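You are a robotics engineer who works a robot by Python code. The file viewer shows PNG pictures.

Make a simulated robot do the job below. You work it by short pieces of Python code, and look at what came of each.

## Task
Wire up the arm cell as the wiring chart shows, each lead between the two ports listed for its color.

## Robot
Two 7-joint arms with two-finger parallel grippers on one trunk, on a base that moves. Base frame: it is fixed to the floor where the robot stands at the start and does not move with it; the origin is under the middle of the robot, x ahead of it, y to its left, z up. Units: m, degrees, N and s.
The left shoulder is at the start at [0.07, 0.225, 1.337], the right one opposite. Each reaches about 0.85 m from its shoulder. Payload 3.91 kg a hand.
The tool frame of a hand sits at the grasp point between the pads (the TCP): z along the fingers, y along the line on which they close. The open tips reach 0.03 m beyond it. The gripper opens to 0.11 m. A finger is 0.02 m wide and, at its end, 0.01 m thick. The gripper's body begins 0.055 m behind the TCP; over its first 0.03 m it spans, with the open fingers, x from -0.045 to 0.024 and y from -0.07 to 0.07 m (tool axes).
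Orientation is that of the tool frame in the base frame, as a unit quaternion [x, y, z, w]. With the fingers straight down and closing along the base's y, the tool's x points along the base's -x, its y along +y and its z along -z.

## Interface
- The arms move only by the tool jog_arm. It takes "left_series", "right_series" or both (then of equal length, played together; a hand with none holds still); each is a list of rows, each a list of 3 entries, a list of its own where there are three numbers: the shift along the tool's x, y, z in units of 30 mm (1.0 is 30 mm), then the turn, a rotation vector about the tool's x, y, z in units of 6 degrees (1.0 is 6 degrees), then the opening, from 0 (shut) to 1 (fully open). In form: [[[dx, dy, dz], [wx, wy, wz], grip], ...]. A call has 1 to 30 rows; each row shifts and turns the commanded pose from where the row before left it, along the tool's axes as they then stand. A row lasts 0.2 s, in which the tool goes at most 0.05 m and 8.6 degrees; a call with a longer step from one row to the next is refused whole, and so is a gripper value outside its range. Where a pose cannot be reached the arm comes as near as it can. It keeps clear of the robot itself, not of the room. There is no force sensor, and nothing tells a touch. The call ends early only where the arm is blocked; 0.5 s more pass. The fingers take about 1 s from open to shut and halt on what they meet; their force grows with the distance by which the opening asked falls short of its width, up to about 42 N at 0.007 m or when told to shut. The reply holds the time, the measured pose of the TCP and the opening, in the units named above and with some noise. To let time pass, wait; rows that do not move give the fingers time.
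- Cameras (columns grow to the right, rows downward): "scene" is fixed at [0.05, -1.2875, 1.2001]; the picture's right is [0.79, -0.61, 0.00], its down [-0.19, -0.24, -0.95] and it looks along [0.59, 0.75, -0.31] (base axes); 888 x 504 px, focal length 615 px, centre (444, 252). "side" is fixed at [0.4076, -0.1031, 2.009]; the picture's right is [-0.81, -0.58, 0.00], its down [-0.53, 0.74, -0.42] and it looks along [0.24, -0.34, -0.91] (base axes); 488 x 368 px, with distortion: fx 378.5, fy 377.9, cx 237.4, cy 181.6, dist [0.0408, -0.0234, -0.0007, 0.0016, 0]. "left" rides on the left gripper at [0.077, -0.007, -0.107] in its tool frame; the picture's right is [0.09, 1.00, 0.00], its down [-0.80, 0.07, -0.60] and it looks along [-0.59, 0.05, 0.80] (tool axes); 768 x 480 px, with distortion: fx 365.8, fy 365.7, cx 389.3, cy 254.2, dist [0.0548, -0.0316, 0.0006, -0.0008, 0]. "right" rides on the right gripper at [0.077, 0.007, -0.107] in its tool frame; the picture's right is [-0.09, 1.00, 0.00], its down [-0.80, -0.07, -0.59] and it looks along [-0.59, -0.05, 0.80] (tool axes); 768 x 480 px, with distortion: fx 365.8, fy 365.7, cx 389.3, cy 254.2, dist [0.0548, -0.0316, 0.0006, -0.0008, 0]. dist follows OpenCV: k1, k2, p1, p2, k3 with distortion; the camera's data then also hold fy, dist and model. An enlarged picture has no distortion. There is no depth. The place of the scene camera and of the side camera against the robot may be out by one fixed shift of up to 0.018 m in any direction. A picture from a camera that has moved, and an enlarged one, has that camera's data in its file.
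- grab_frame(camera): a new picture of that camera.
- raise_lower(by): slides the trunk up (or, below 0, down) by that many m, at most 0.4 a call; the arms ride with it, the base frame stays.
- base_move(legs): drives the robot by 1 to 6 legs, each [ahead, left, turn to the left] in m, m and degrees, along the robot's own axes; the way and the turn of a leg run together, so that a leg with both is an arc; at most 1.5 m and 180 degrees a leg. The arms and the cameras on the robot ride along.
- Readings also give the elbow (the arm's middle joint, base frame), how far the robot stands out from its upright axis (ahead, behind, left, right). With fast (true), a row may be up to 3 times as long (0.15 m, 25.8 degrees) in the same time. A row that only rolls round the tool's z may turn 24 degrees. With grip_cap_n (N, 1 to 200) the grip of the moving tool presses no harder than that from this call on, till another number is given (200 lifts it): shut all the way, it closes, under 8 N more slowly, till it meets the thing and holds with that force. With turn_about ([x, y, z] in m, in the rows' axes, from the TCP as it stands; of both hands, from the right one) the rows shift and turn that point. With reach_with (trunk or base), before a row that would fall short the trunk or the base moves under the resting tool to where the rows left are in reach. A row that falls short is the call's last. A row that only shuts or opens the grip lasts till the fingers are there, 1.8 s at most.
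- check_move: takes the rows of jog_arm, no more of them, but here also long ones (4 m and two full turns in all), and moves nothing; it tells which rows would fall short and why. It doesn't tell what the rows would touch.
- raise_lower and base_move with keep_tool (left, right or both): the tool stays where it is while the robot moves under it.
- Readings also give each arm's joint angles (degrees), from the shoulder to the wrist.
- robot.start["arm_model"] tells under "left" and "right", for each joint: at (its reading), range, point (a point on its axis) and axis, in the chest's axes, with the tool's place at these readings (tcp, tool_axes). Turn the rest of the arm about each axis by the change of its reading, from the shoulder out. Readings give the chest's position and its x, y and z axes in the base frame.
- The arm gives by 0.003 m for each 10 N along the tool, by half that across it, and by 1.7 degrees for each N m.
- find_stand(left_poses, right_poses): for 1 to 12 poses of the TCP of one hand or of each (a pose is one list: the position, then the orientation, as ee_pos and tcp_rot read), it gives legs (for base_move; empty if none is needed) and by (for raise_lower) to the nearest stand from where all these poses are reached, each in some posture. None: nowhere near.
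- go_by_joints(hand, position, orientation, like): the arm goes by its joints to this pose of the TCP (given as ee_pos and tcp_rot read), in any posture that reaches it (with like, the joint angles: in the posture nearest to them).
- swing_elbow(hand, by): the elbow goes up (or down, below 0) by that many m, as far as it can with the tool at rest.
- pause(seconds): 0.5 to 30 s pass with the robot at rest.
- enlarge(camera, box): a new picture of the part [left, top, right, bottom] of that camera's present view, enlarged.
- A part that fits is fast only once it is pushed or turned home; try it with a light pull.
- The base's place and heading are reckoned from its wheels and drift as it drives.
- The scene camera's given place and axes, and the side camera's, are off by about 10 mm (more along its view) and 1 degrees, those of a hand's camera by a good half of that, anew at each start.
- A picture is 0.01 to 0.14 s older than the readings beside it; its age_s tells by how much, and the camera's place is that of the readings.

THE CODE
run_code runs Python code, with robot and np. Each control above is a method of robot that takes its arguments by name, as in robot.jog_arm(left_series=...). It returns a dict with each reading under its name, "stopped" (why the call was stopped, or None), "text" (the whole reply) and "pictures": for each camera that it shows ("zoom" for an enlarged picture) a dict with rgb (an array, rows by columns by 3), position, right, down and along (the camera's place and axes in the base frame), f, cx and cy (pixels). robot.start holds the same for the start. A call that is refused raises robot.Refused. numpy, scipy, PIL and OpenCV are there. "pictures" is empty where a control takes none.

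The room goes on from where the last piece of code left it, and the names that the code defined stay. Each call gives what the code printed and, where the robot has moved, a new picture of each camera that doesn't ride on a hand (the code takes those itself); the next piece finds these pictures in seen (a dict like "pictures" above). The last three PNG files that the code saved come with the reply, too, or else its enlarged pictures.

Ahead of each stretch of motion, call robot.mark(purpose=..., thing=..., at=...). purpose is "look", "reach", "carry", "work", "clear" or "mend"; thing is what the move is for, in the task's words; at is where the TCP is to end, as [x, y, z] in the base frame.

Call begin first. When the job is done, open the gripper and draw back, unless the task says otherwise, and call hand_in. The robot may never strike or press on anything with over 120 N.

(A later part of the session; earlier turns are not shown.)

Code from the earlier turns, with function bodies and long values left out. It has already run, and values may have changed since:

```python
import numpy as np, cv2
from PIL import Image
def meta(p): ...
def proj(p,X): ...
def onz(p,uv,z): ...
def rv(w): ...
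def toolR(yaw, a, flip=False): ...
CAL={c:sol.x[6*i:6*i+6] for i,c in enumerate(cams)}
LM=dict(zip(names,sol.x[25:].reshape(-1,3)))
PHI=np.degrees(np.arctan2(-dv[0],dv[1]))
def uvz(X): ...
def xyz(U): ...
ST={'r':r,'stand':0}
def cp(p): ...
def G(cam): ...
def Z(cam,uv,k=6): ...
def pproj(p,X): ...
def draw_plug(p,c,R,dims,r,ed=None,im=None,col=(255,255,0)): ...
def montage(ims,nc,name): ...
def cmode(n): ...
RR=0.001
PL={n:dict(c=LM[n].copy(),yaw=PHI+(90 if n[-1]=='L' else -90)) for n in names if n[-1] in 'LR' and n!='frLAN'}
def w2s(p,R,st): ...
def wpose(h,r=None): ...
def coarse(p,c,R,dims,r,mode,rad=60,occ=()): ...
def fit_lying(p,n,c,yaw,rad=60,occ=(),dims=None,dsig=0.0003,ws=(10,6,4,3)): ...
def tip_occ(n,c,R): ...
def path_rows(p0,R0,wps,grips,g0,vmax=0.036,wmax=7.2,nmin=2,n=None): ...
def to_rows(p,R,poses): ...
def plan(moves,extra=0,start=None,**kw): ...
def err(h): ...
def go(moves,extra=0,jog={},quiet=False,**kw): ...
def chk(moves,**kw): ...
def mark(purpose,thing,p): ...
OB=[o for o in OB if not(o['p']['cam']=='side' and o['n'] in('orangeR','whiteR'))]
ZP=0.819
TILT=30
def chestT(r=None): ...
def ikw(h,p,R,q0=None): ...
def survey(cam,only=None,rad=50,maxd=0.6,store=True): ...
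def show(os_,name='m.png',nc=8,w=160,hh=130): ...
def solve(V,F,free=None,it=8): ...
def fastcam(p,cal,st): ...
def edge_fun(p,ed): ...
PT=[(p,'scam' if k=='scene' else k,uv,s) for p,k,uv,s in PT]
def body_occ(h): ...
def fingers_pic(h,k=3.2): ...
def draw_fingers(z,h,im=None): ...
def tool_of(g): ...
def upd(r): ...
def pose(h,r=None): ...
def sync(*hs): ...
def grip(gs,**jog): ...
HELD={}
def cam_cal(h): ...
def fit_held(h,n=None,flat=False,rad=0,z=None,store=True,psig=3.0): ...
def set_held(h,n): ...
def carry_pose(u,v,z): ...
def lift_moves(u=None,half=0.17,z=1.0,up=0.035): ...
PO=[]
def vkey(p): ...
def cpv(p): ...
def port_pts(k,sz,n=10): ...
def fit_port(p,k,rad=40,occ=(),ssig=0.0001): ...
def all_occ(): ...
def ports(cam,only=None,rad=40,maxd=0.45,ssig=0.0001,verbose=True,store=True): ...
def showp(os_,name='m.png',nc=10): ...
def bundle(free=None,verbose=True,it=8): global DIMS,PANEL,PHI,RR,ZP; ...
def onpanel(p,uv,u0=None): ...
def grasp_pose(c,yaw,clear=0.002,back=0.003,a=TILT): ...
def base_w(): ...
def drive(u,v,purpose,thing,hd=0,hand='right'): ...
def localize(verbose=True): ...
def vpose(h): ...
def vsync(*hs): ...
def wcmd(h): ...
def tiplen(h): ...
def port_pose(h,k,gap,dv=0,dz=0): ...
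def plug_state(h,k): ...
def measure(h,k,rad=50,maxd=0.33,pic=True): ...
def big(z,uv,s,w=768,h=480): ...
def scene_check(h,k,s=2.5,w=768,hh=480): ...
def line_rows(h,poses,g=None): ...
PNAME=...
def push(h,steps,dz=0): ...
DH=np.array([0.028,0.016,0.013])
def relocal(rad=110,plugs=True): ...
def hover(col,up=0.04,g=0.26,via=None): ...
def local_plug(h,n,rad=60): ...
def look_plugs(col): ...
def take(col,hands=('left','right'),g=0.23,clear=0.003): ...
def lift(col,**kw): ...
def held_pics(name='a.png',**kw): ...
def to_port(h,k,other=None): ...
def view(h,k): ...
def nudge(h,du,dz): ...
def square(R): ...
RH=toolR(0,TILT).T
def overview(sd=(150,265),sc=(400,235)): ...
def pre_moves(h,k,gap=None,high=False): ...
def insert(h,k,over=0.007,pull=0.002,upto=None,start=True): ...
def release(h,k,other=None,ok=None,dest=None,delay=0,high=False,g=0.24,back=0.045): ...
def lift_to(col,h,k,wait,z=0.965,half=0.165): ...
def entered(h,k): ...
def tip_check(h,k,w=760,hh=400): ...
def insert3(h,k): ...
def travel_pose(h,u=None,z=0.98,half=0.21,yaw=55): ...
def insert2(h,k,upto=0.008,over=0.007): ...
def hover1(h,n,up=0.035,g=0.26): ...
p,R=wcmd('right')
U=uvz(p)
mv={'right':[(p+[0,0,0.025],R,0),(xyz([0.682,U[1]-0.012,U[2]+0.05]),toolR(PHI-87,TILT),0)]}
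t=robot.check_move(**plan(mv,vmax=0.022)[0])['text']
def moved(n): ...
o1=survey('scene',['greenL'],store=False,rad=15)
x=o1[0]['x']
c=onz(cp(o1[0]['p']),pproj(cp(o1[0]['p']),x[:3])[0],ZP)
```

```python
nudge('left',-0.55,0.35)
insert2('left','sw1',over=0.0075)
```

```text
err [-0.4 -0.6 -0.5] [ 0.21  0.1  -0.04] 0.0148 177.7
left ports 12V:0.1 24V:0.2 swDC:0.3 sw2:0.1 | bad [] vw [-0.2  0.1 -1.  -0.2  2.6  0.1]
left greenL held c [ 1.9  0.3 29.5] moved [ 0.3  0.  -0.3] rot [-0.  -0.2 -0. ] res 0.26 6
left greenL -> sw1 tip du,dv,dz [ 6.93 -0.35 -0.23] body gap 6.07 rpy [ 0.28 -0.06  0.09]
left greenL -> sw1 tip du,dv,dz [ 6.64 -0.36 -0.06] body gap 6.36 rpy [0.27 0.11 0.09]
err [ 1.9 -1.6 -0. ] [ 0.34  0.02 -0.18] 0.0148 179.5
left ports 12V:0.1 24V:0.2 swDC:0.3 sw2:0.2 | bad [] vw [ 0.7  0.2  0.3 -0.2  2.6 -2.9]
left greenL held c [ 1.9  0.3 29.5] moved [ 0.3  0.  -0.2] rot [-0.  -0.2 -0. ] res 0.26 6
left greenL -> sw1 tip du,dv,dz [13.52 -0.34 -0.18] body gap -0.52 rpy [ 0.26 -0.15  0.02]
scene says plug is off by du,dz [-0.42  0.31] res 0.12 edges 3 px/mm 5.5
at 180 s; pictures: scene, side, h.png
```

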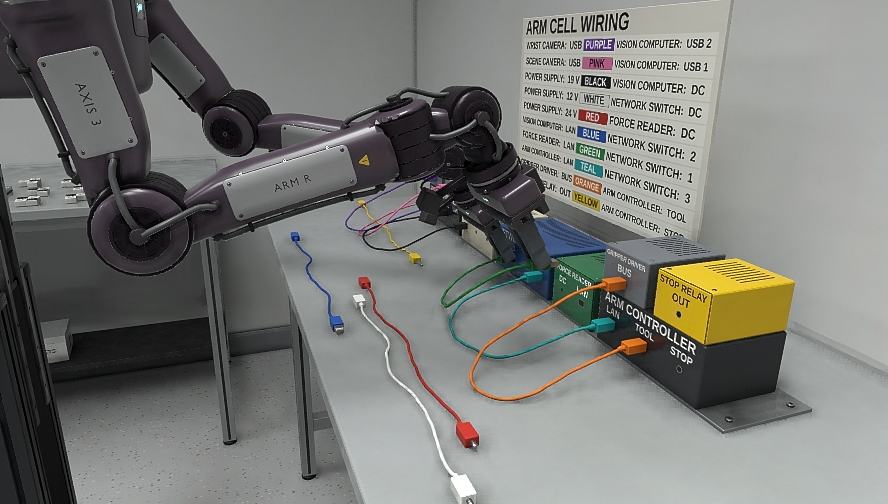

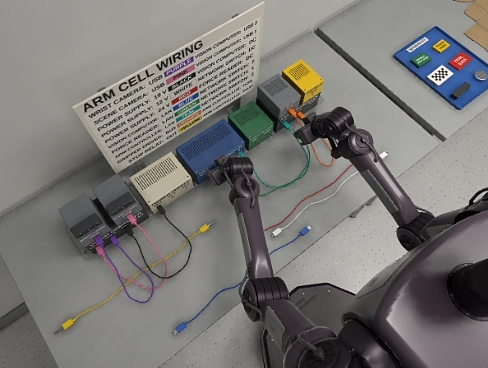

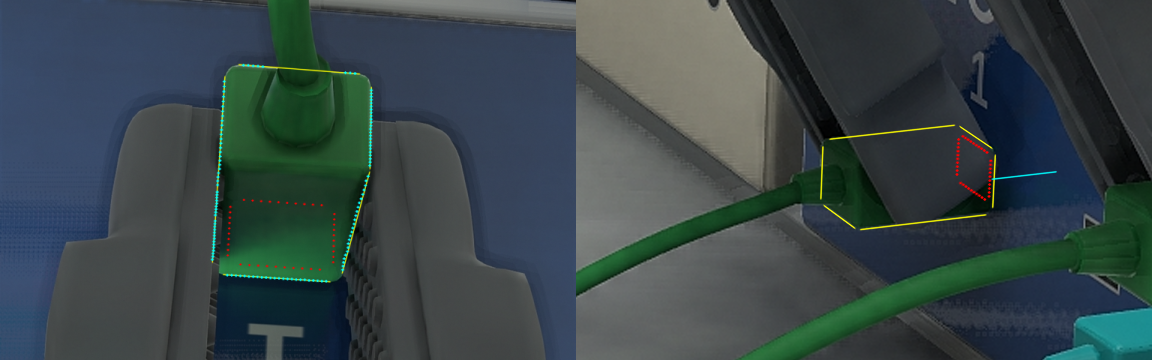

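```python
fit_held('right')
if release('left','sw1','right','frLAN',delay=1): view('right','frLAN')
```

```text
right greenR held c [ 2.6 -0.6 31.1] moved [ 0.1  0.  -0.1] rot [-0.6 -0.   0. ] res 0.28 6
left err [-1.8  1.9 -1. ] q [19.2, 23.1, -35.7, 101.6, 31.7, -105.3, 56.0] 182.6
right err [ 1.2 -0.3  1.5] q [17.2, 1.5, -7.0, 76.4, -0.4, -62.7, 7.8] 182.6
right ports frDC:0.0 | bad [] vw [ 0.8 -0.1 -0.3  0.2  1.1  0. ]
right greenR held c [ 2.5 -0.6 31.2] moved [ 0.1 -0.  -0. ] rot [-0.5 -0.1  0. ] res 0.31 6
right greenR -> frLAN tip du,dv,dz [-12.98   0.66   1.33] body gap 25.98 rpy [-0.04  0.18 -0.01]
scene says plug is off by du,dz [-0.2  0.4] res 0.22 edges 3 px/mm 5.5
at 183 s; pictures: scene, side, h.png
```

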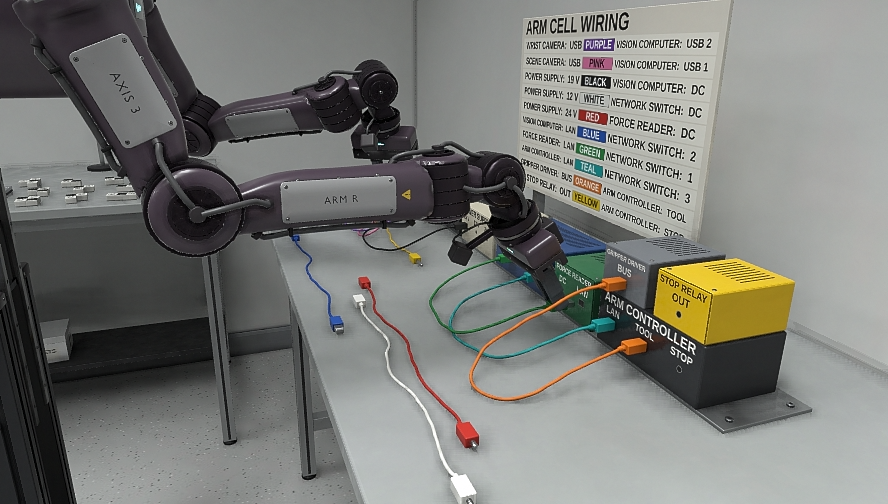

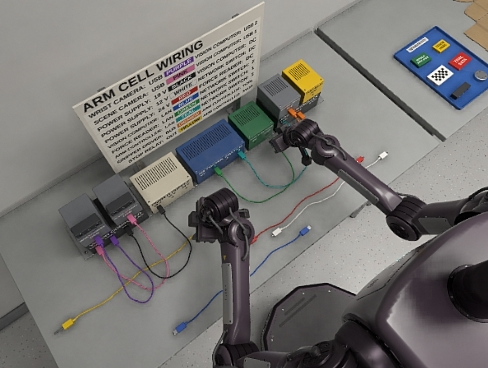

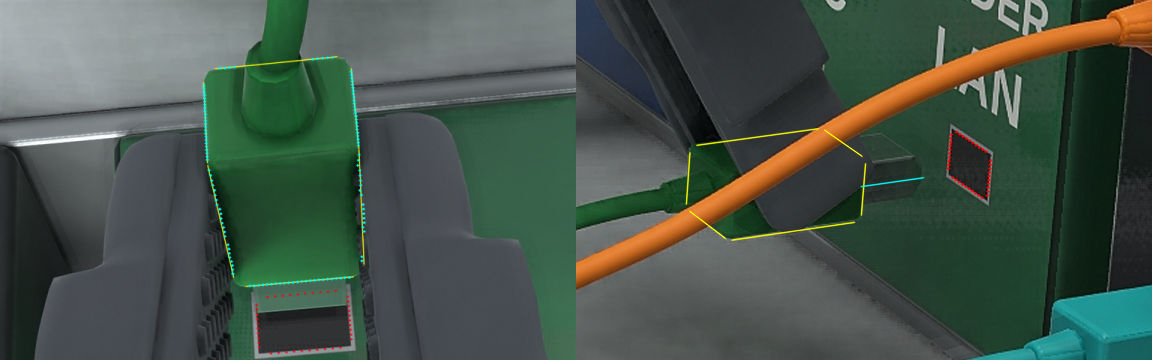

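```python
nudge('right',-0.35,0.38)
insert2('right','frLAN',over=0.0075)
```

```text
err [-1.5 -0.  -0. ] [-0.4   0.14 -0.1 ] 0.0147 184.1
right ports frDC:0.0 | bad [] vw [ 0.4  0.1 -0.1 -0.1  0.4  0.1]
right greenR held c [ 2.6 -0.6 31.1] moved [ 0.2  0.  -0.3] rot [-0.  -0.3  0. ] res 0.29 6
right greenR -> frLAN tip du,dv,dz [ 6.69  0.09 -0.12] body gap 6.31 rpy [ 0.09 -0.15 -0.08]
right greenR -> frLAN tip du,dv,dz [6.44 0.09 0.1 ] body gap 6.56 rpy [-0.39  0.11 -0.08]
err [ 1.6 -0.7 -0.8] [-0.   -0.24  0.01] 0.0147 185.8
right ports frDC:0.0 | bad [] vw [ 0.5  0.7 -0.1 -0.7  0.5  0.3]
right greenR held c [ 2.6 -0.6 31.1] moved [ 0.2 -0.  -0.3] rot [-0.3 -0.1  0. ] res 0.22 6
right greenR -> frLAN tip du,dv,dz [13.2  -0.16 -0.12] body gap -0.2 rpy [ 0.23 -0.37  0.02]
scene says plug is off by du,dz [0.41 0.28] res 0.13 edges 3 px/mm 5.5
at 186 s; pictures: scene, side, h.png
```

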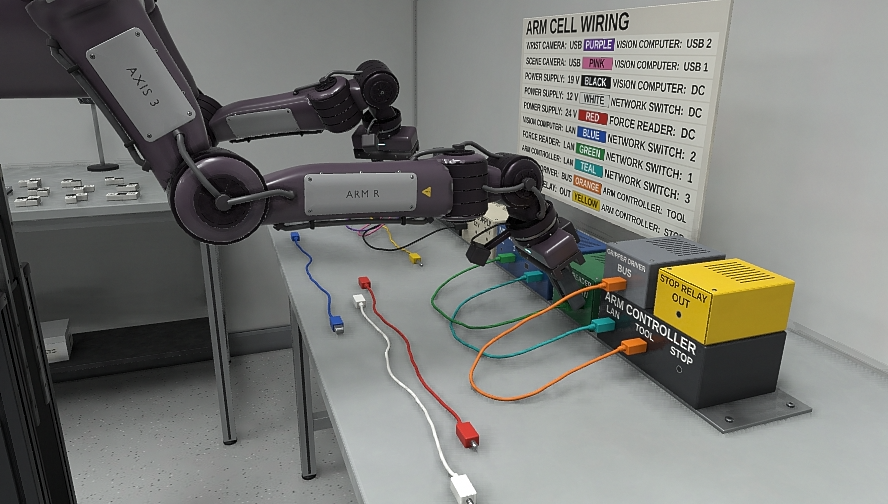

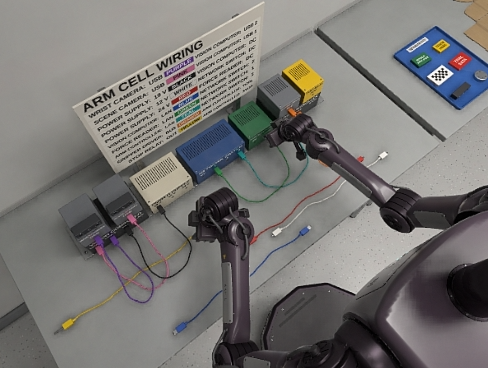

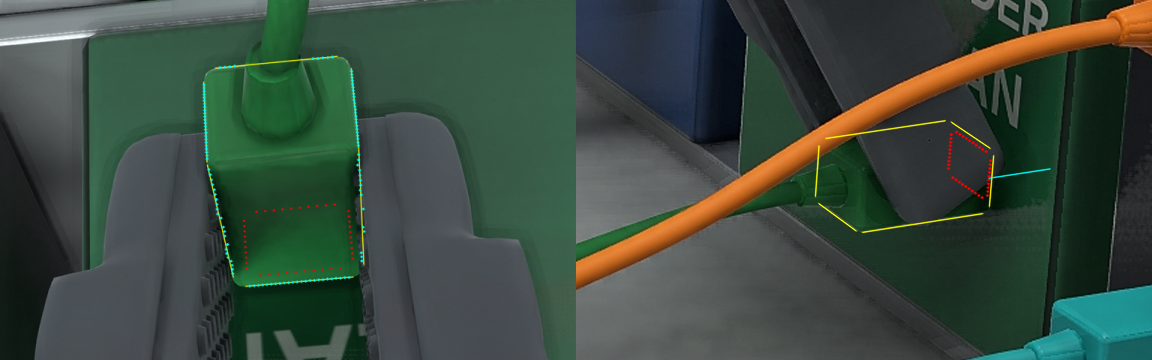

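```python
release('right','frLAN',back=0.06)
drive(0.245,0.124,'reach','yellow lead');relocal()
o=survey('left',['yellowL'],store=False)+survey('right',['yellowR'],store=False)
if hover('yellow',up=0.035): look_plugs('yellow')
```

```text
right err [-2.9 -1.8  0.7] q [21.5, 24.8, -40.1, 101.4, 37.9, -106.5, 53.2] 189.1
leg [0.018 0.42  0.   ] base (array([0.2452, 0.1289]), np.float64(-0.8149972729758339)) clock 192.4 {'left': array([-0.4,  2.5, -0.8]), 'right': array([-5. ,  1.5,  0.7])}
ports seen [('r', '12V'), ('r', '24V'), ('r', 'sw2')]
stand change [-0.4  0.1  8.5] (array([0.2447, 0.1289]), np.float64(-0.3278254832417993))
left yellowL d [ 2.3 -0.6  0.1] yaw 0.3 [27.8 15.8 12.9] 0.12 
right yellowR d [-0.   0.6 -0. ] yaw 0.2 [27.9 15.8 12.8] 0.18 
left n 7 uvz [0.7784 0.3418 0.8869] err [-0.6 -0.  -1. ] [-0.02 -0.02  0.12] w 0.0338 q [30.6, 15.2, -50.3, 70.5, 39.3, -103.8, 87.1] zc 1.3356
right n 7 uvz [ 0.7758 -0.1055  0.8885] err [ 0.  -2.   0.6] [-0.11  0.02 -0.1 ] w 0.029 q [30.7, 16.9, -50.3, 70.5, 44.7, -104.0, 82.0] zc 1.3356
left yellowL vs map [ 1.5  0.2 -0.2] yaw 0.3 res 0.39 6
right yellowR vs map [-0.3 -1.  -0.5] yaw 0.2 res 0.33 6
at 194 s; pictures: scene, side, h.png
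```

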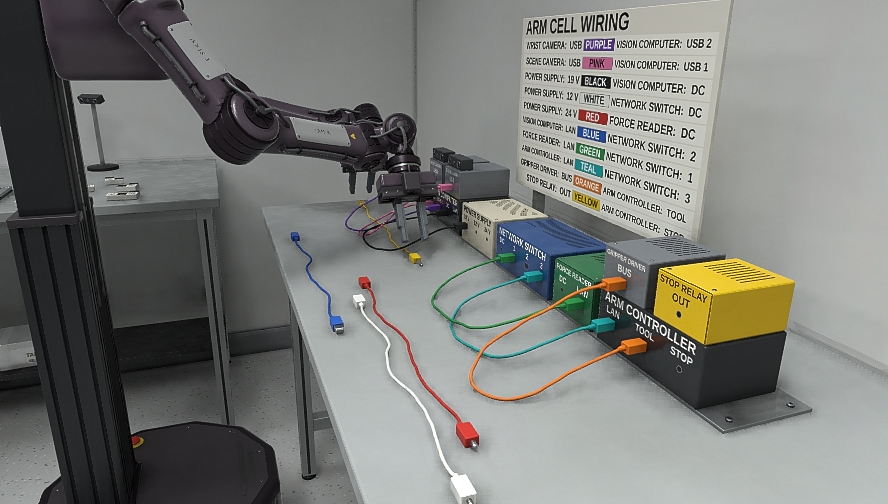

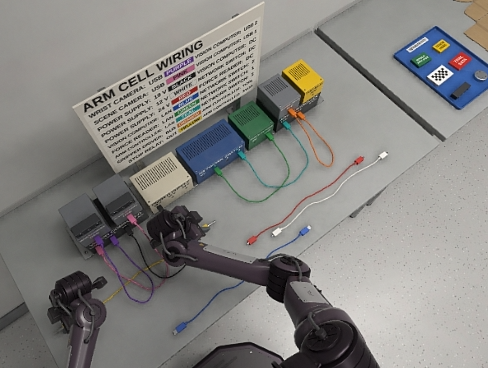

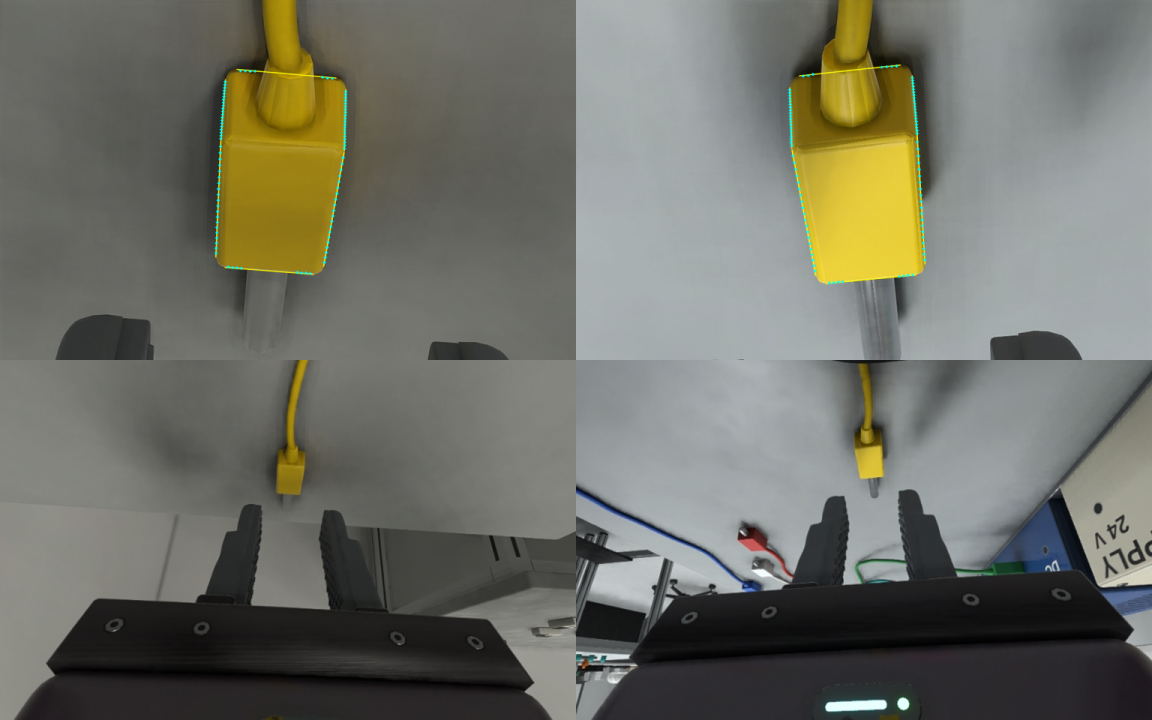

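```python
take('yellow',g=0.225,clear=0.0035)
P={h:wcmd(h) for h in('left','right')};U={h:uvz(P[h][0]) for h in P};mid=(U['left']+U['right'])/2;hf=(U['left'][1]-U['right'][1])/2;mv={}
for h,s in(('left',1),('right',-1)):
    mv[h]=[(P[h][0]+xyz([-0.012,-s*0.001,0.015]),P[h][1],0),
           (xyz([0.665,mid[1]+s*(hf-0.003),0.882]),toolR(PHI+s*82,TILT),0),
           (xyz([0.635,mid[1]+s*(hf-0.02),0.935]),toolR(PHI+s*48,TILT),0),
           (*carry_pose(0.66,mid[1]+s*0.17,1.0),0)]
chk(mv,vmax=0.028)
```

```text
left w 0.0146 err [ 1.2 -0.4  0.4]
left yellowL held c [ 2.5  0.7 31.2] moved [-0.3  0.7 -0.3] rot [-0.1  0.3  1.4] res 0.39 6
left yellowL held c [ 2.8  0.3 30.7] moved [-0.5 -0.4  0.3] rot [-0.   0.4 -0. ] res 0.41 6
right w 0.0147 err [ 1.3  3.8 -0.7]
right yellowR held c [-0.  -0.7 31.2] moved [ 1.9 -0.7  1.1] rot [ 0.1 -0.2  0. ] res 0.32 6
right yellowR held c [-0.1 -0.7 31.2] moved [ 0. -0. -0.] rot [-0. -0. -0.] res 0.26 6
{'left_series': 18, 'right_series': 18} every row is in reach
at 196 s; pictures: scene, side, h.png
```

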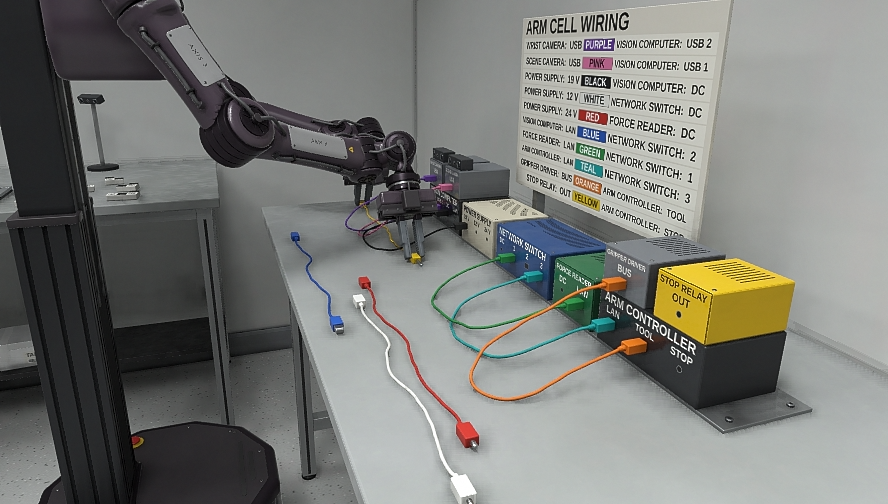

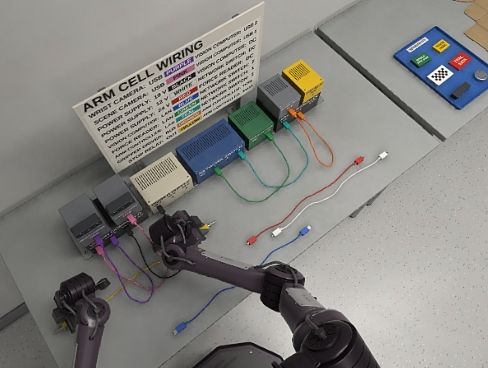

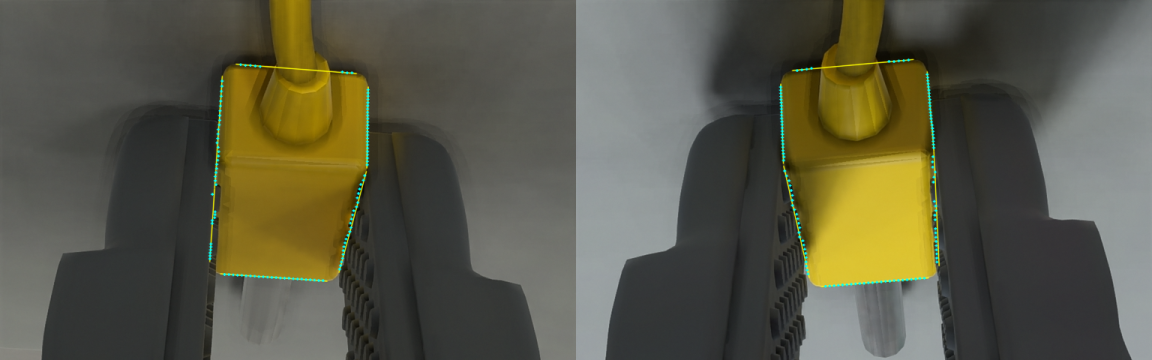

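```python
mark('carry','yellow lead',mv['right'][-1][0]);go(mv,vmax=0.028)
overview((140,280),(385,215));held_pics('h.png')
```

```text
left n 18 uvz [0.6594 0.2887 1.    ] err [-0.6 -0.1  0. ] [-0.06 -0.05 -0.  ] w 0.0146 q [-11.7, 23.5, -27.4, 131.8, 27.1, -84.3, 8.7] zc 1.3376
right n 18 uvz [ 0.6614 -0.0505  0.9989] err [ 1.5  0.7 -1.1] [ 0.17 -0.3  -0.01] w 0.0148 q [-15.5, 17.2, -21.1, 131.8, 29.0, -82.7, -2.2] zc 1.3376
left yellowL held c [ 2.4  0.3 31.5] moved [ 0.7 -0.  -0.5] rot [-0.5 -0.6 -0. ] res 0.35 6
right yellowR held c [-0.1 -0.6 31.4] moved [ 0.1  0.  -0.1] rot [-0.  0. -0.] res 0.31 6
at 200 s; pictures: scene, side, a.png, h.png
```

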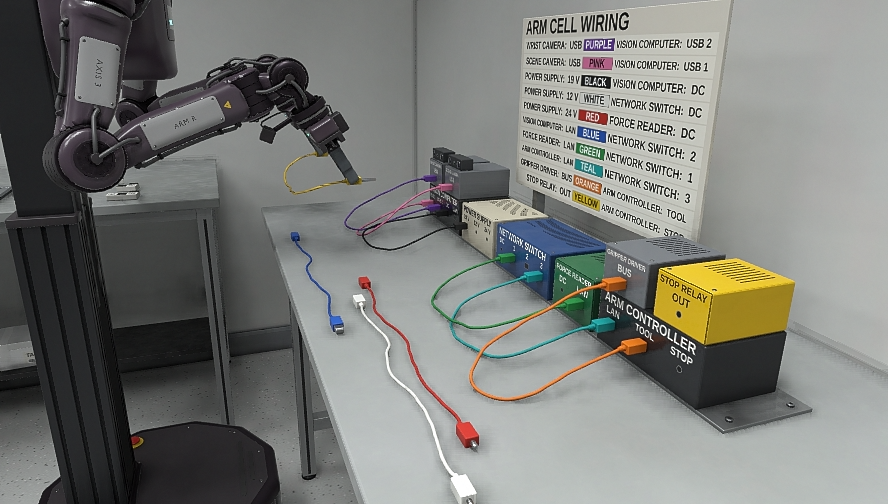

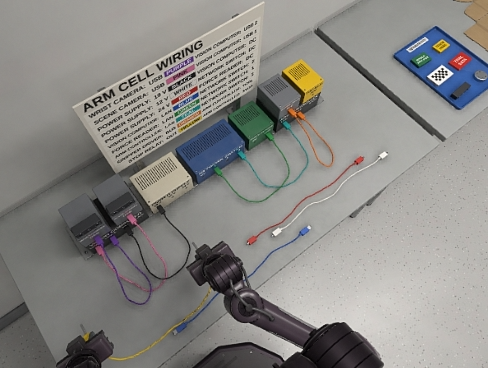

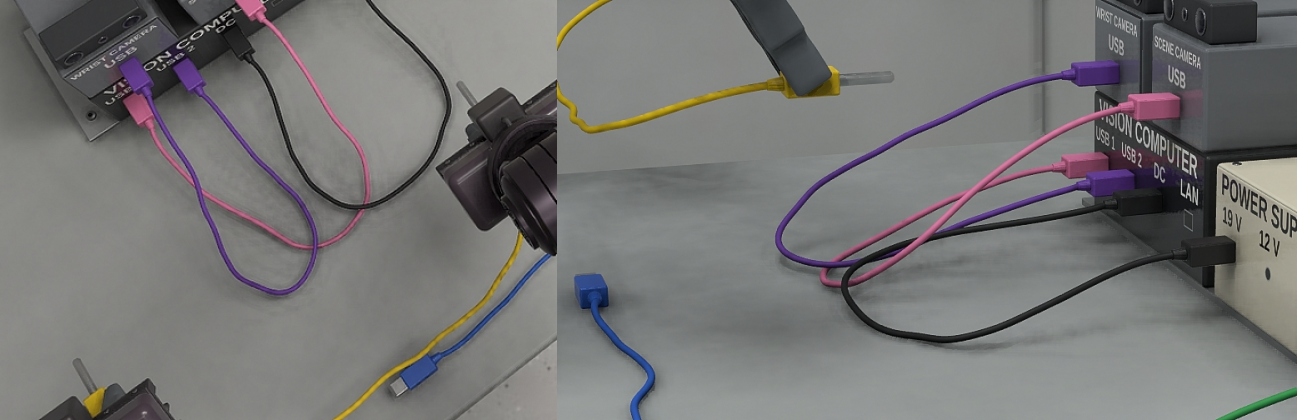

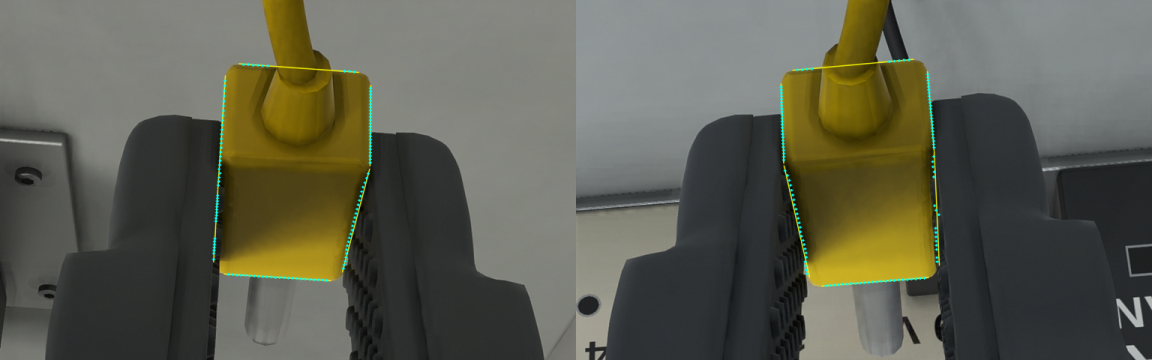

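```python
drive(0.262,-0.685,'carry','yellow lead');relocal()
for h in HELD: fit_held(h)
def to_port(h,k,other=None,high=False):
    vsync(h);mv={h:pre_moves(h,k,high=high)}
    if other: vsync(other[0]);mv[other[0]]=[(*other[1],0)]
    t=robot.check_move(**plan(mv)[0])['text']
    if 'every row' not in t: print(t);return False
    mark('carry',HELD[h]['n'][:-1]+' lead, plug for '+PNAME[k],mv[h][-1][0]);go(mv);return True
if to_port('right','stop',('left',carry_pose(0.80,-0.52,0.995))): view('right','stop');tip_check('right','stop')
```

```text
leg [ 0.022 -0.814  0.   ] base (array([ 0.2612, -0.6854]), np.float64(-0.22782548324179785)) clock 205.2 {'left': array([0.6, 0.1, 1.7]), 'right': array([1.9, 2.4, 0.2])}
ports seen [('l', 'frDC'), ('l', 'stop'), ('l', 'out'), ('r', 'stop'), ('r', 'out')]
stand change [ 4.  -1.4  5.1] (array([ 0.2654, -0.6855]), np.float64(0.06447837022398062))
left yellowL held c [ 2.5  0.3 31.4] moved [-0.2  0.   0.1] rot [-0.   0.1 -0. ] res 0.42 6
right yellowR held c [-0.1 -0.6 31.4] moved [ 0.1 -0.  -0. ] rot [-0.   0.1  0. ] res 0.33 6
right n 9 uvz [ 0.8411 -0.6968  0.8869] err [ 1.4 -1.9 -1.2] [ 0.08 -0.19  0.21] w 0.0148 q [17.0, -2.7, -37.0, 77.1, 25.3, -66.0, 12.5] zc 1.3357
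left n 9 uvz [ 0.8007 -0.5216  0.995 ] err [ 0.6 -1.6 -0. ] [-0.07  0.08  0.01] w 0.0146 q [4.8, 5.9, -17.5, 110.0, 19.7, -83.7, -1.4] zc 1.3357
right ports stop:0.0 | bad [] vw [ 0.1  0.7  0.  -1.   0.1  0. ]
right yellowR held c [-0.1 -0.7 31.3] moved [-0.1 -0.   0.1] rot [-0.  -0.1 -0. ] res 0.21 6
right yellowR -> stop tip du,dv,dz [-12.11  -1.5    0.08] body gap 42.11 rpy [ 0.1  -0.35  0.21]
scene says plug is off by du,dz [-0.29 -0.33] res 0.13 edges 1 px/mm 5.5
at 208 s; pictures: scene, side, h.png, a.png
```

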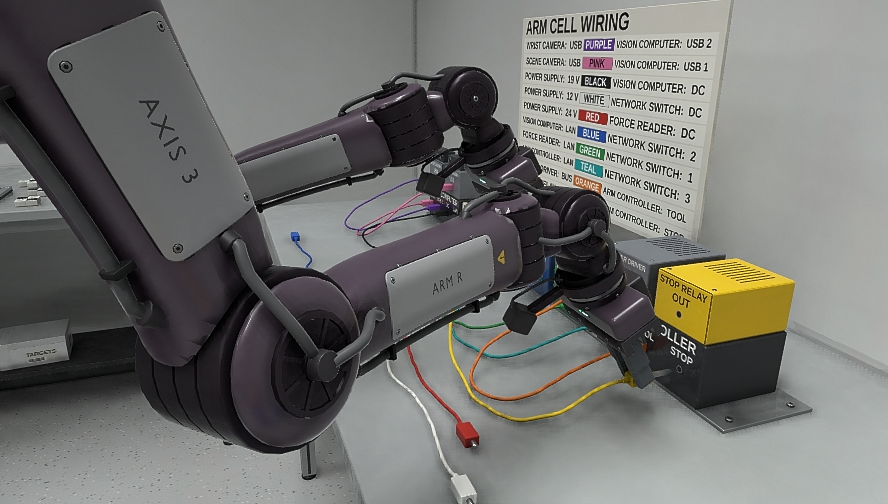

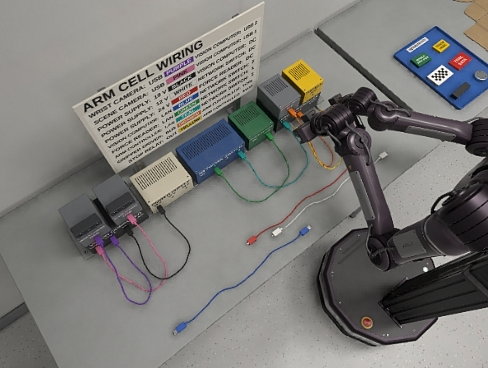

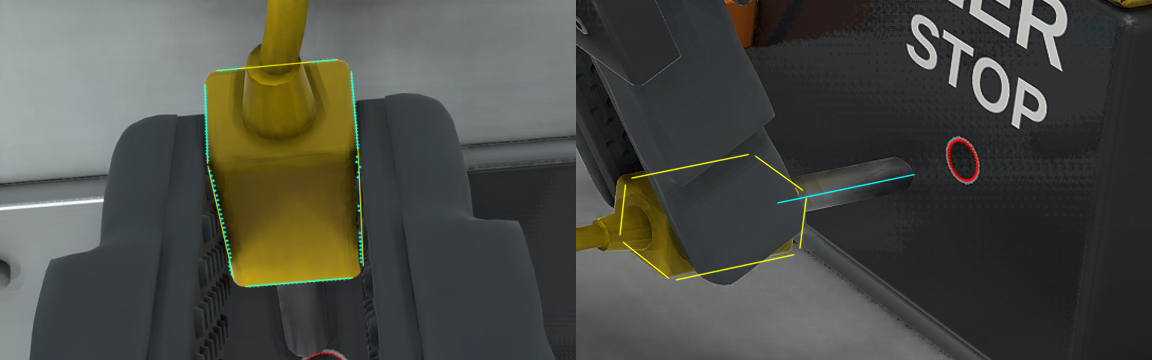

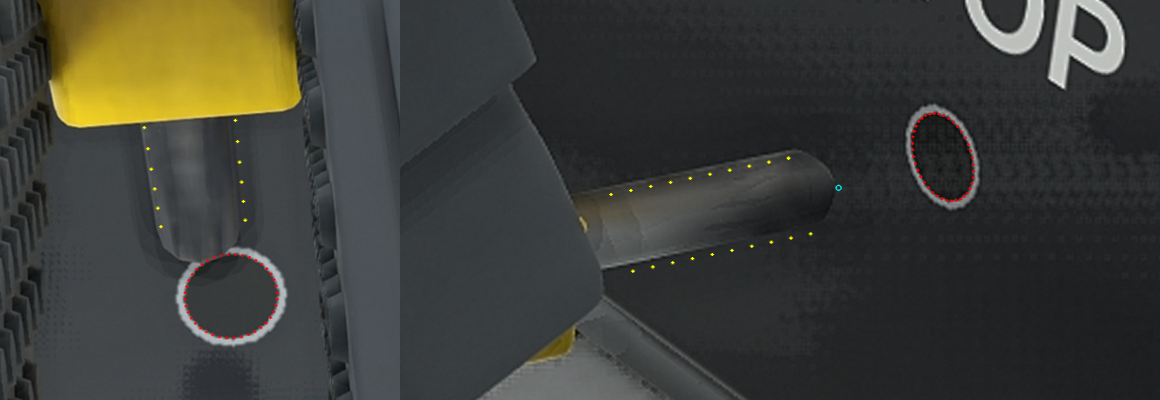

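```python
nudge('right',-1.1,0.7)
insert2('right','stop',upto=0.010,over=0.008)
```

```text
err [-1.5 -1.   0.8] [ 0.05 -0.02 -0.11] 0.0148 209.4
right ports  | bad [] vw [0. 0. 0. 0. 0. 0.]
right yellowR held c [-0.1 -0.7 31.2] moved [ 1.  -0.  -0.6] rot [-0.  0.  0.] res 0.15 6
right yellowR -> stop tip du,dv,dz [10.02 -1.06  0.15] body gap 19.98 rpy [ 0.05  0.01 -0.04]
right yellowR -> stop tip du,dv,dz [ 8.97 -1.03  0.78] body gap 21.03 rpy [ 0.06 -0.01 -0.04]
err [1.9 0.5 0.6] [ 0.03 -0.17 -0.18] 0.0148 211.9
right ports  | bad [] vw [0. 0. 0. 0. 0. 0.]
right yellowR held c [-0.1 -0.7 31.1] moved [ 1.  -0.  -0.6] rot [-0. -0.  0.] res 0.17 6
right yellowR -> stop tip du,dv,dz [30.91  0.41  0.18] body gap -0.91 rpy [ 0.04 -0.17 -0.18]
scene says plug is off by du,dz [ 0.66 -0.55] res 0.79 edges 2 px/mm 5.5
at 212 s; pictures: scene, side, h.png
```

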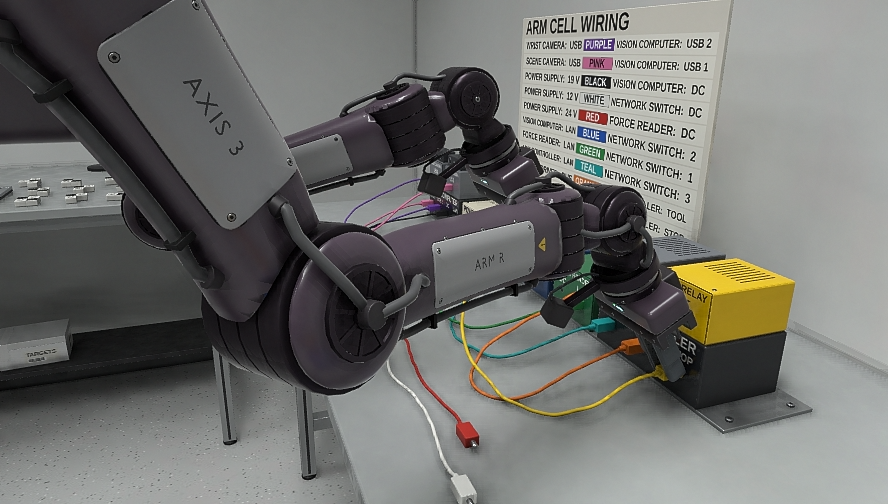

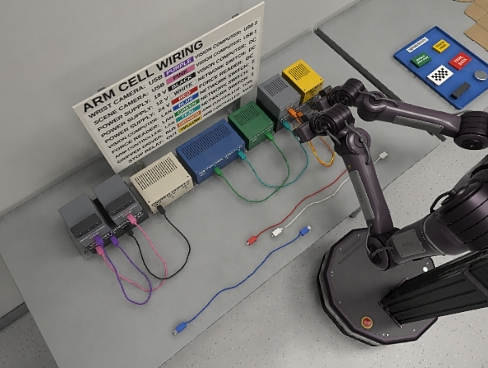

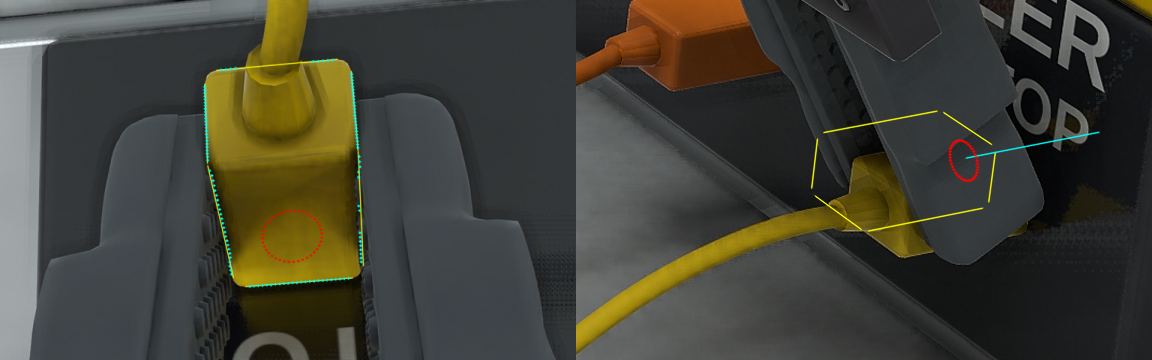

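```python
print(meta(G('scene')),CAL['scene'],PHI,uvz(LM['stop']))
a=ports('scene',store=False,rad=40)
montage([scene_check('right','stop',1.8,576,360),scene_check('right','stop',1.8,576,360)],2,'h.png')
```

```text
{'position': array([ 0.0494, -1.2872,  1.2001]), 'right': array([ 0.7887, -0.6147,  0.    ]), 'down': array([-0.1878, -0.2409, -0.9522]), 'along': array([ 0.5854,  0.751 , -0.3054]), 'f': 615.3, 'cx': 444.0, 'cy': 252.0, 'age_s': 0.04, 'cam': 'scene', 'stand': 13} [-0.001  -0.0071 -0.0025  0.0015 -0.0035 -0.0073] -17.71106957405297 [ 0.9148 -0.6926  0.8609]
scene vcLAN(-3.8,13.0) BAD0.5; 12V(-26.6,13.0) BAD0.5; 24V:none; swDC(-7.6,-6.9) BAD0.6; sw2(-25.3,0.9) BAD0.2; frDC(-7.6,1.5)
scene says plug is off by du,dz [ 0.13 -0.55] res 0.3 edges 2 px/mm 5.5
scene says plug is off by du,dz [ 0.62 -0.53] res 0.62 edges 2 px/mm 5.5
at 212 s; pictures: h.png
```

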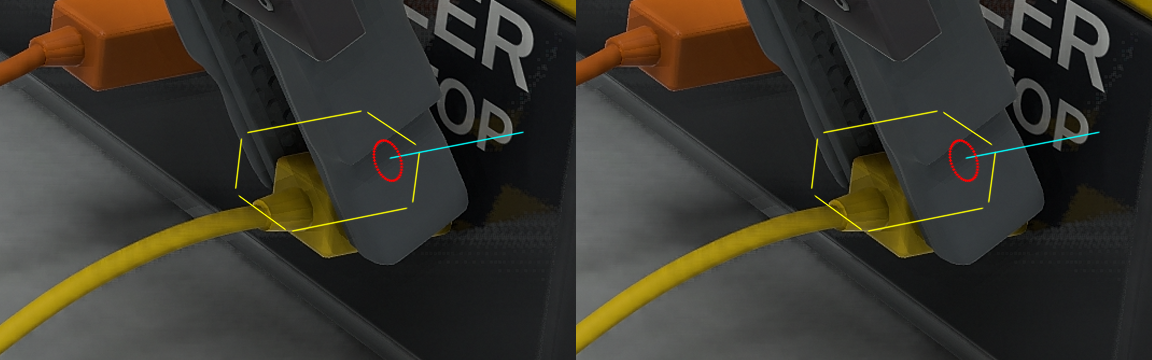

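```python
print({(o['p']['stand'],tuple(o['p']['position'])) for o in PO+OB if o['p']['cam']=='scene'},meta(Z('scene',(400,250))),meta(G('side')))
_bundle=bundle
def bundle(free=None,verbose=True,it=8):
    if free is not None:
        used={vkey(o['p']) for o in PO+OB}
        if not any(k[:2]!='vw' or k in used for k in free): return
    return _bundle(free,verbose,it)
bundle();print(PHI,uvz(LM['stop']),uvz(LM['usb1']))
a=ports('scene',store=False,rad=15)
view('right','stop')
```

```text
{(1, (np.float64(0.0499), np.float64(-1.2875), np.float64(1.2001)))} {'position': array([ 0.0494, -1.2872,  1.2001]), 'right': array([ 0.7887, -0.6147,  0.    ]), 'down': array([-0.1878, -0.2409, -0.9522]), 'along': array([ 0.5854,  0.751 , -0.3054]), 'f': 3692.0, 'cx': 708.0, 'cy': 264.0, 'age_s': 0.04, 'cam': 'scene', 'stand': 13} {'position': array([ 0.4071, -0.1029,  2.009 ]), 'right': array([-0.815 , -0.5795,  0.    ]), 'down': array([-0.5258,  0.7396, -0.4201]), 'along': array([ 0.2434, -0.3424, -0.9075]), 'f': 378.5, 'cx': 237.4, 'cy': 181.6, 'fy': 377.9, 'dist': array([ 0.0408, -0.0234, -0.0007,  0.0016,  0.    ]), 'model': 'radial', 'age_s': 0.025, 'cam': 'side', 'stand': 13}
scene [ -7.38 -12.    10.54  -3.86   1.21 -10.25] +- [2.6 0.7 1.6 0.3 2.5 1. ]
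side [-4.19  3.93 15.54 -5.37  7.69  4.15] +- [2.7 3.4 1.4 2.6 2.1 2.6]
left [-0.57 -3.39 -4.14 -4.5   5.69  4.81] +- [0.3 0.5 0.4 0.8 1.1 0.6]
right [-1.99  4.19 -2.12 -7.24 -9.64  4.75] +- [0.3 0.5 0.4 0.8 1.1 0.6]
zp [826.41] +- [0.5]
dm [27.84 15.82 12.85  1.39] +- [0.1 0.1 0.1 0.1]
panel [-307.83  914.37  860.91  924.88] +- [2.7 1.6 0.5 0.5]
st13 [31.84 -8.41 55.68] +- [1.6 2.6 4. ]
-17.637235533441462 [ 0.9143 -0.6939  0.8609] [0.9144 0.1775 0.8609]
scene vcLAN(-4.3,8.0) BAD0.3; 12V:none; 24V:none; swDC:none; sw2(-9.0,-2.3) BAD0.2; frDC(0.1,-0.1)
right ports  | bad [] vw [0. 0. 0. 0. 0. 0.]
right yellowR held c [-0.  -0.7 31. ] moved [-0.1 -0.   0.1] rot [-0.  0.  0.] res 0.17 6
right yellowR -> stop tip du,dv,dz [30.76  0.39  0.22] body gap -0.76 rpy [ 0.04 -0.14 -0.18]
scene says plug is off by du,dz [-0.32 -0.53] res 0.08 edges 2 px/mm 5.5
at 212 s; pictures: h.png
```

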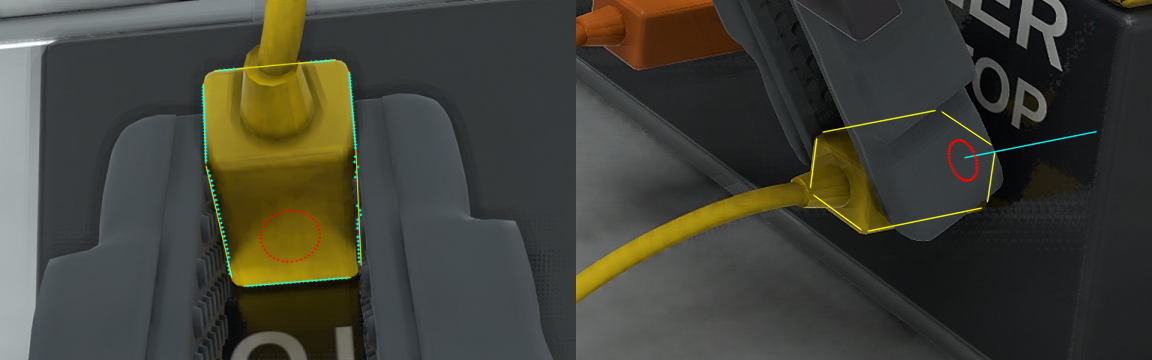

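```python
if release('right','stop','left','out',dest=travel_pose('right',u=0.71,z=0.97,yaw=45,half=0.2),delay=3,high=True): view('left','out');tip_check('left','out')
```

```text
right err [-2.8 -0.8  0.5] q [17.6, 36.1, -52.6, 115.1, 55.5, -106.8, 42.2] 215.8
left err [-2.4  0.1 -0.8] q [21.8, 0.2, -42.3, 84.9, 25.7, -77.2, 16.8] 215.8
left ports out:0.0 | bad [] vw [ 0.9  0.8  0.  -1.   1.2 -0.1]
left yellowL held c [-1.   1.  37.5] moved [ 6.1  0.7 -3.6] rot [ 0.  -4.1 -0. ] res 0.48 6
left yellowL -> out tip du,dv,dz [-10.07   2.    -0.3 ] body gap 40.07 rpy [ 0.05 -4.21  0.14]
scene says plug is off by du,dz [-0.06  0.77] res 0.43 edges 1 px/mm 5.5
at 216 s; pictures: scene, side, h.png, a.png
```

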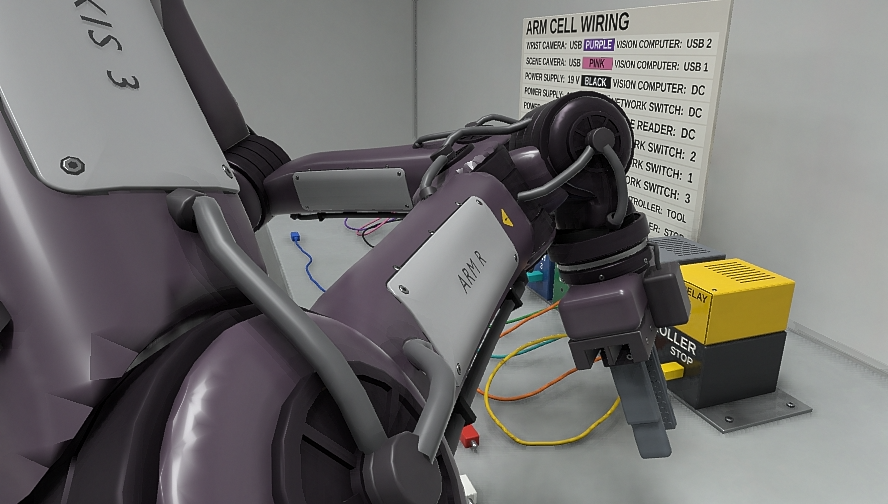

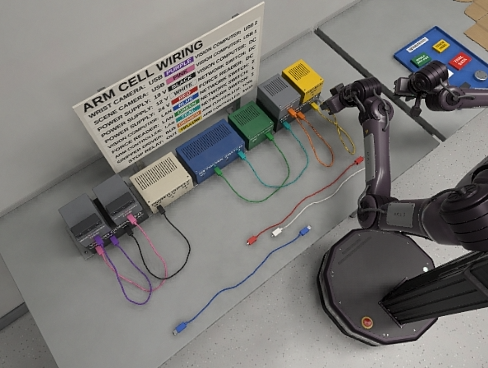

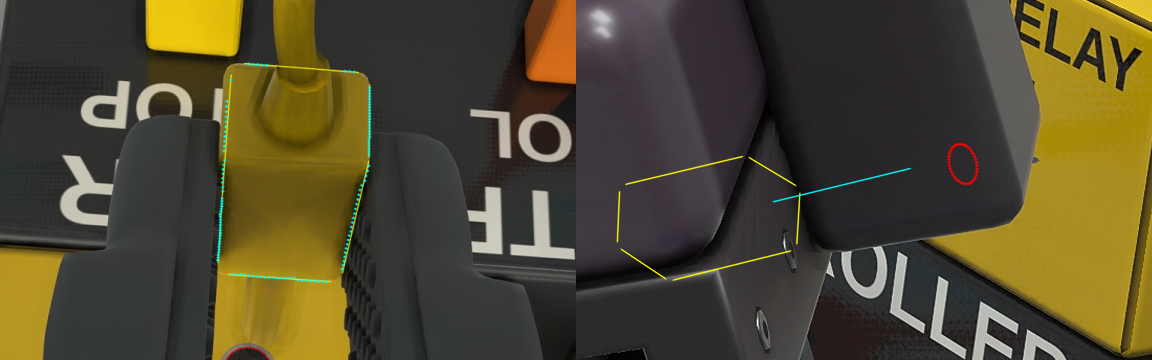

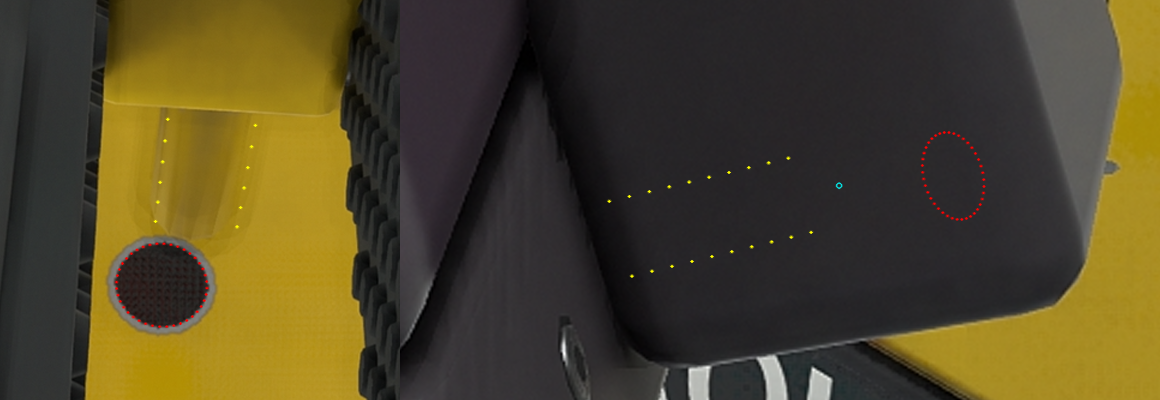

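```python
HELD['left'].update(c=np.array([0.0025,0.0003,0.0314]),R=RH@rv([0,np.radians(0.1),0]))
nudge('left',-0.85,0.5);plug_state('left','out')
tp,tR=wpose('left');c=tp+tR@HELD['left']['c'];R=tR@HELD['left']['R']
z=Z('left',proj(cp(ST['g']['left']),c+R@[0.015,0,0])[0],4.5);im=draw_plug(z,c,R,DH,RR)
for s in(-1,1):
    for u in pproj(cp(z),np.array([c+R@[t,s*0.003175,0] for t in np.linspace(0.026,0.042,6)])): cv2.circle(im,tuple(((u-0.5)*16).astype(int)),16,(255,0,0),-1,cv2.LINE_AA,4)
Image.fromarray(im).save('h.png')
```

```text
left yellowL -> out tip du,dv,dz [-16.89   1.3    0.58] body gap 46.89 rpy [ 0.04 -0.11  0.14]
at 216 s; pictures: h.png
```

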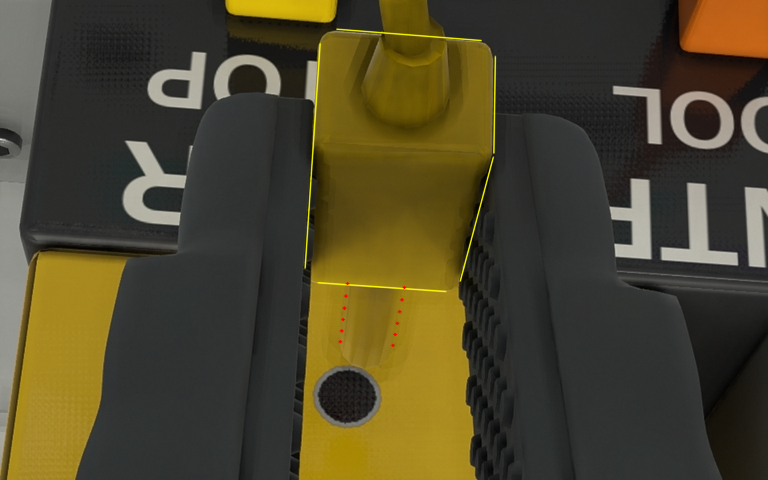

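```python
insert('left','out',upto=0.010);d=plug_state('left','out')
if d[0]>6 and np.abs(d[1:]).max()<2:
    insert('left','out',start=False,over=0.008);d=plug_state('left','out')
tp,tR=wpose('left');c=tp+tR@HELD['left']['c'];R=tR@HELD['left']['R']
z=Z('left',proj(cp(ST['g']['left']),c+R@[0.005,0,0])[0],4.5);im=draw_plug(z,c,R,DH,RR)
s_=Z('side',proj(cp(G('side')),LM['out'])[0],6)
montage([cv2.resize(im,(589,368),interpolation=cv2.INTER_AREA),s_['rgb']],2,'h.png')
```

```text
err [-0.1 -0.8  0.4] [0.05 0.03 0.04] 0.0146 217.4
left yellowL -> out tip du,dv,dz [ 9.93 -0.71  0.36] body gap 20.07 rpy [0.05 0.03 0.04]
err [ 2.3 -1.7 -0.8] [-0.03 -0.09  0.09] 0.0146 219.9
left yellowL -> out tip du,dv,dz [30.43 -1.51 -0.76] body gap -0.43 rpy [-0.03 -0.09  0.09]
Traceback (most recent call last):
  File "code84", line 8, in <module>
    montage([cv2.resize(im,(589,368),interpolation=cv2.INTER_AREA),s_['rgb']],2,'h.png')
    ~~~~~~~^^^^^^^^^^^^^^^^^^^^^^^^^^^^^^^^^^^^^^^^^^^^^^^^^^^^^^^^^^^^^^^^^^^^^^^^^^^^^
ValueError: all the input array dimensions except for the concatenation axis must match exactly, but along dimension 0, the array at index 0 has size 368 and the array at index 1 has size 372
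at 220 s; pictures: scene, side, 1170_zoom.png, 1172_zoom.png
```

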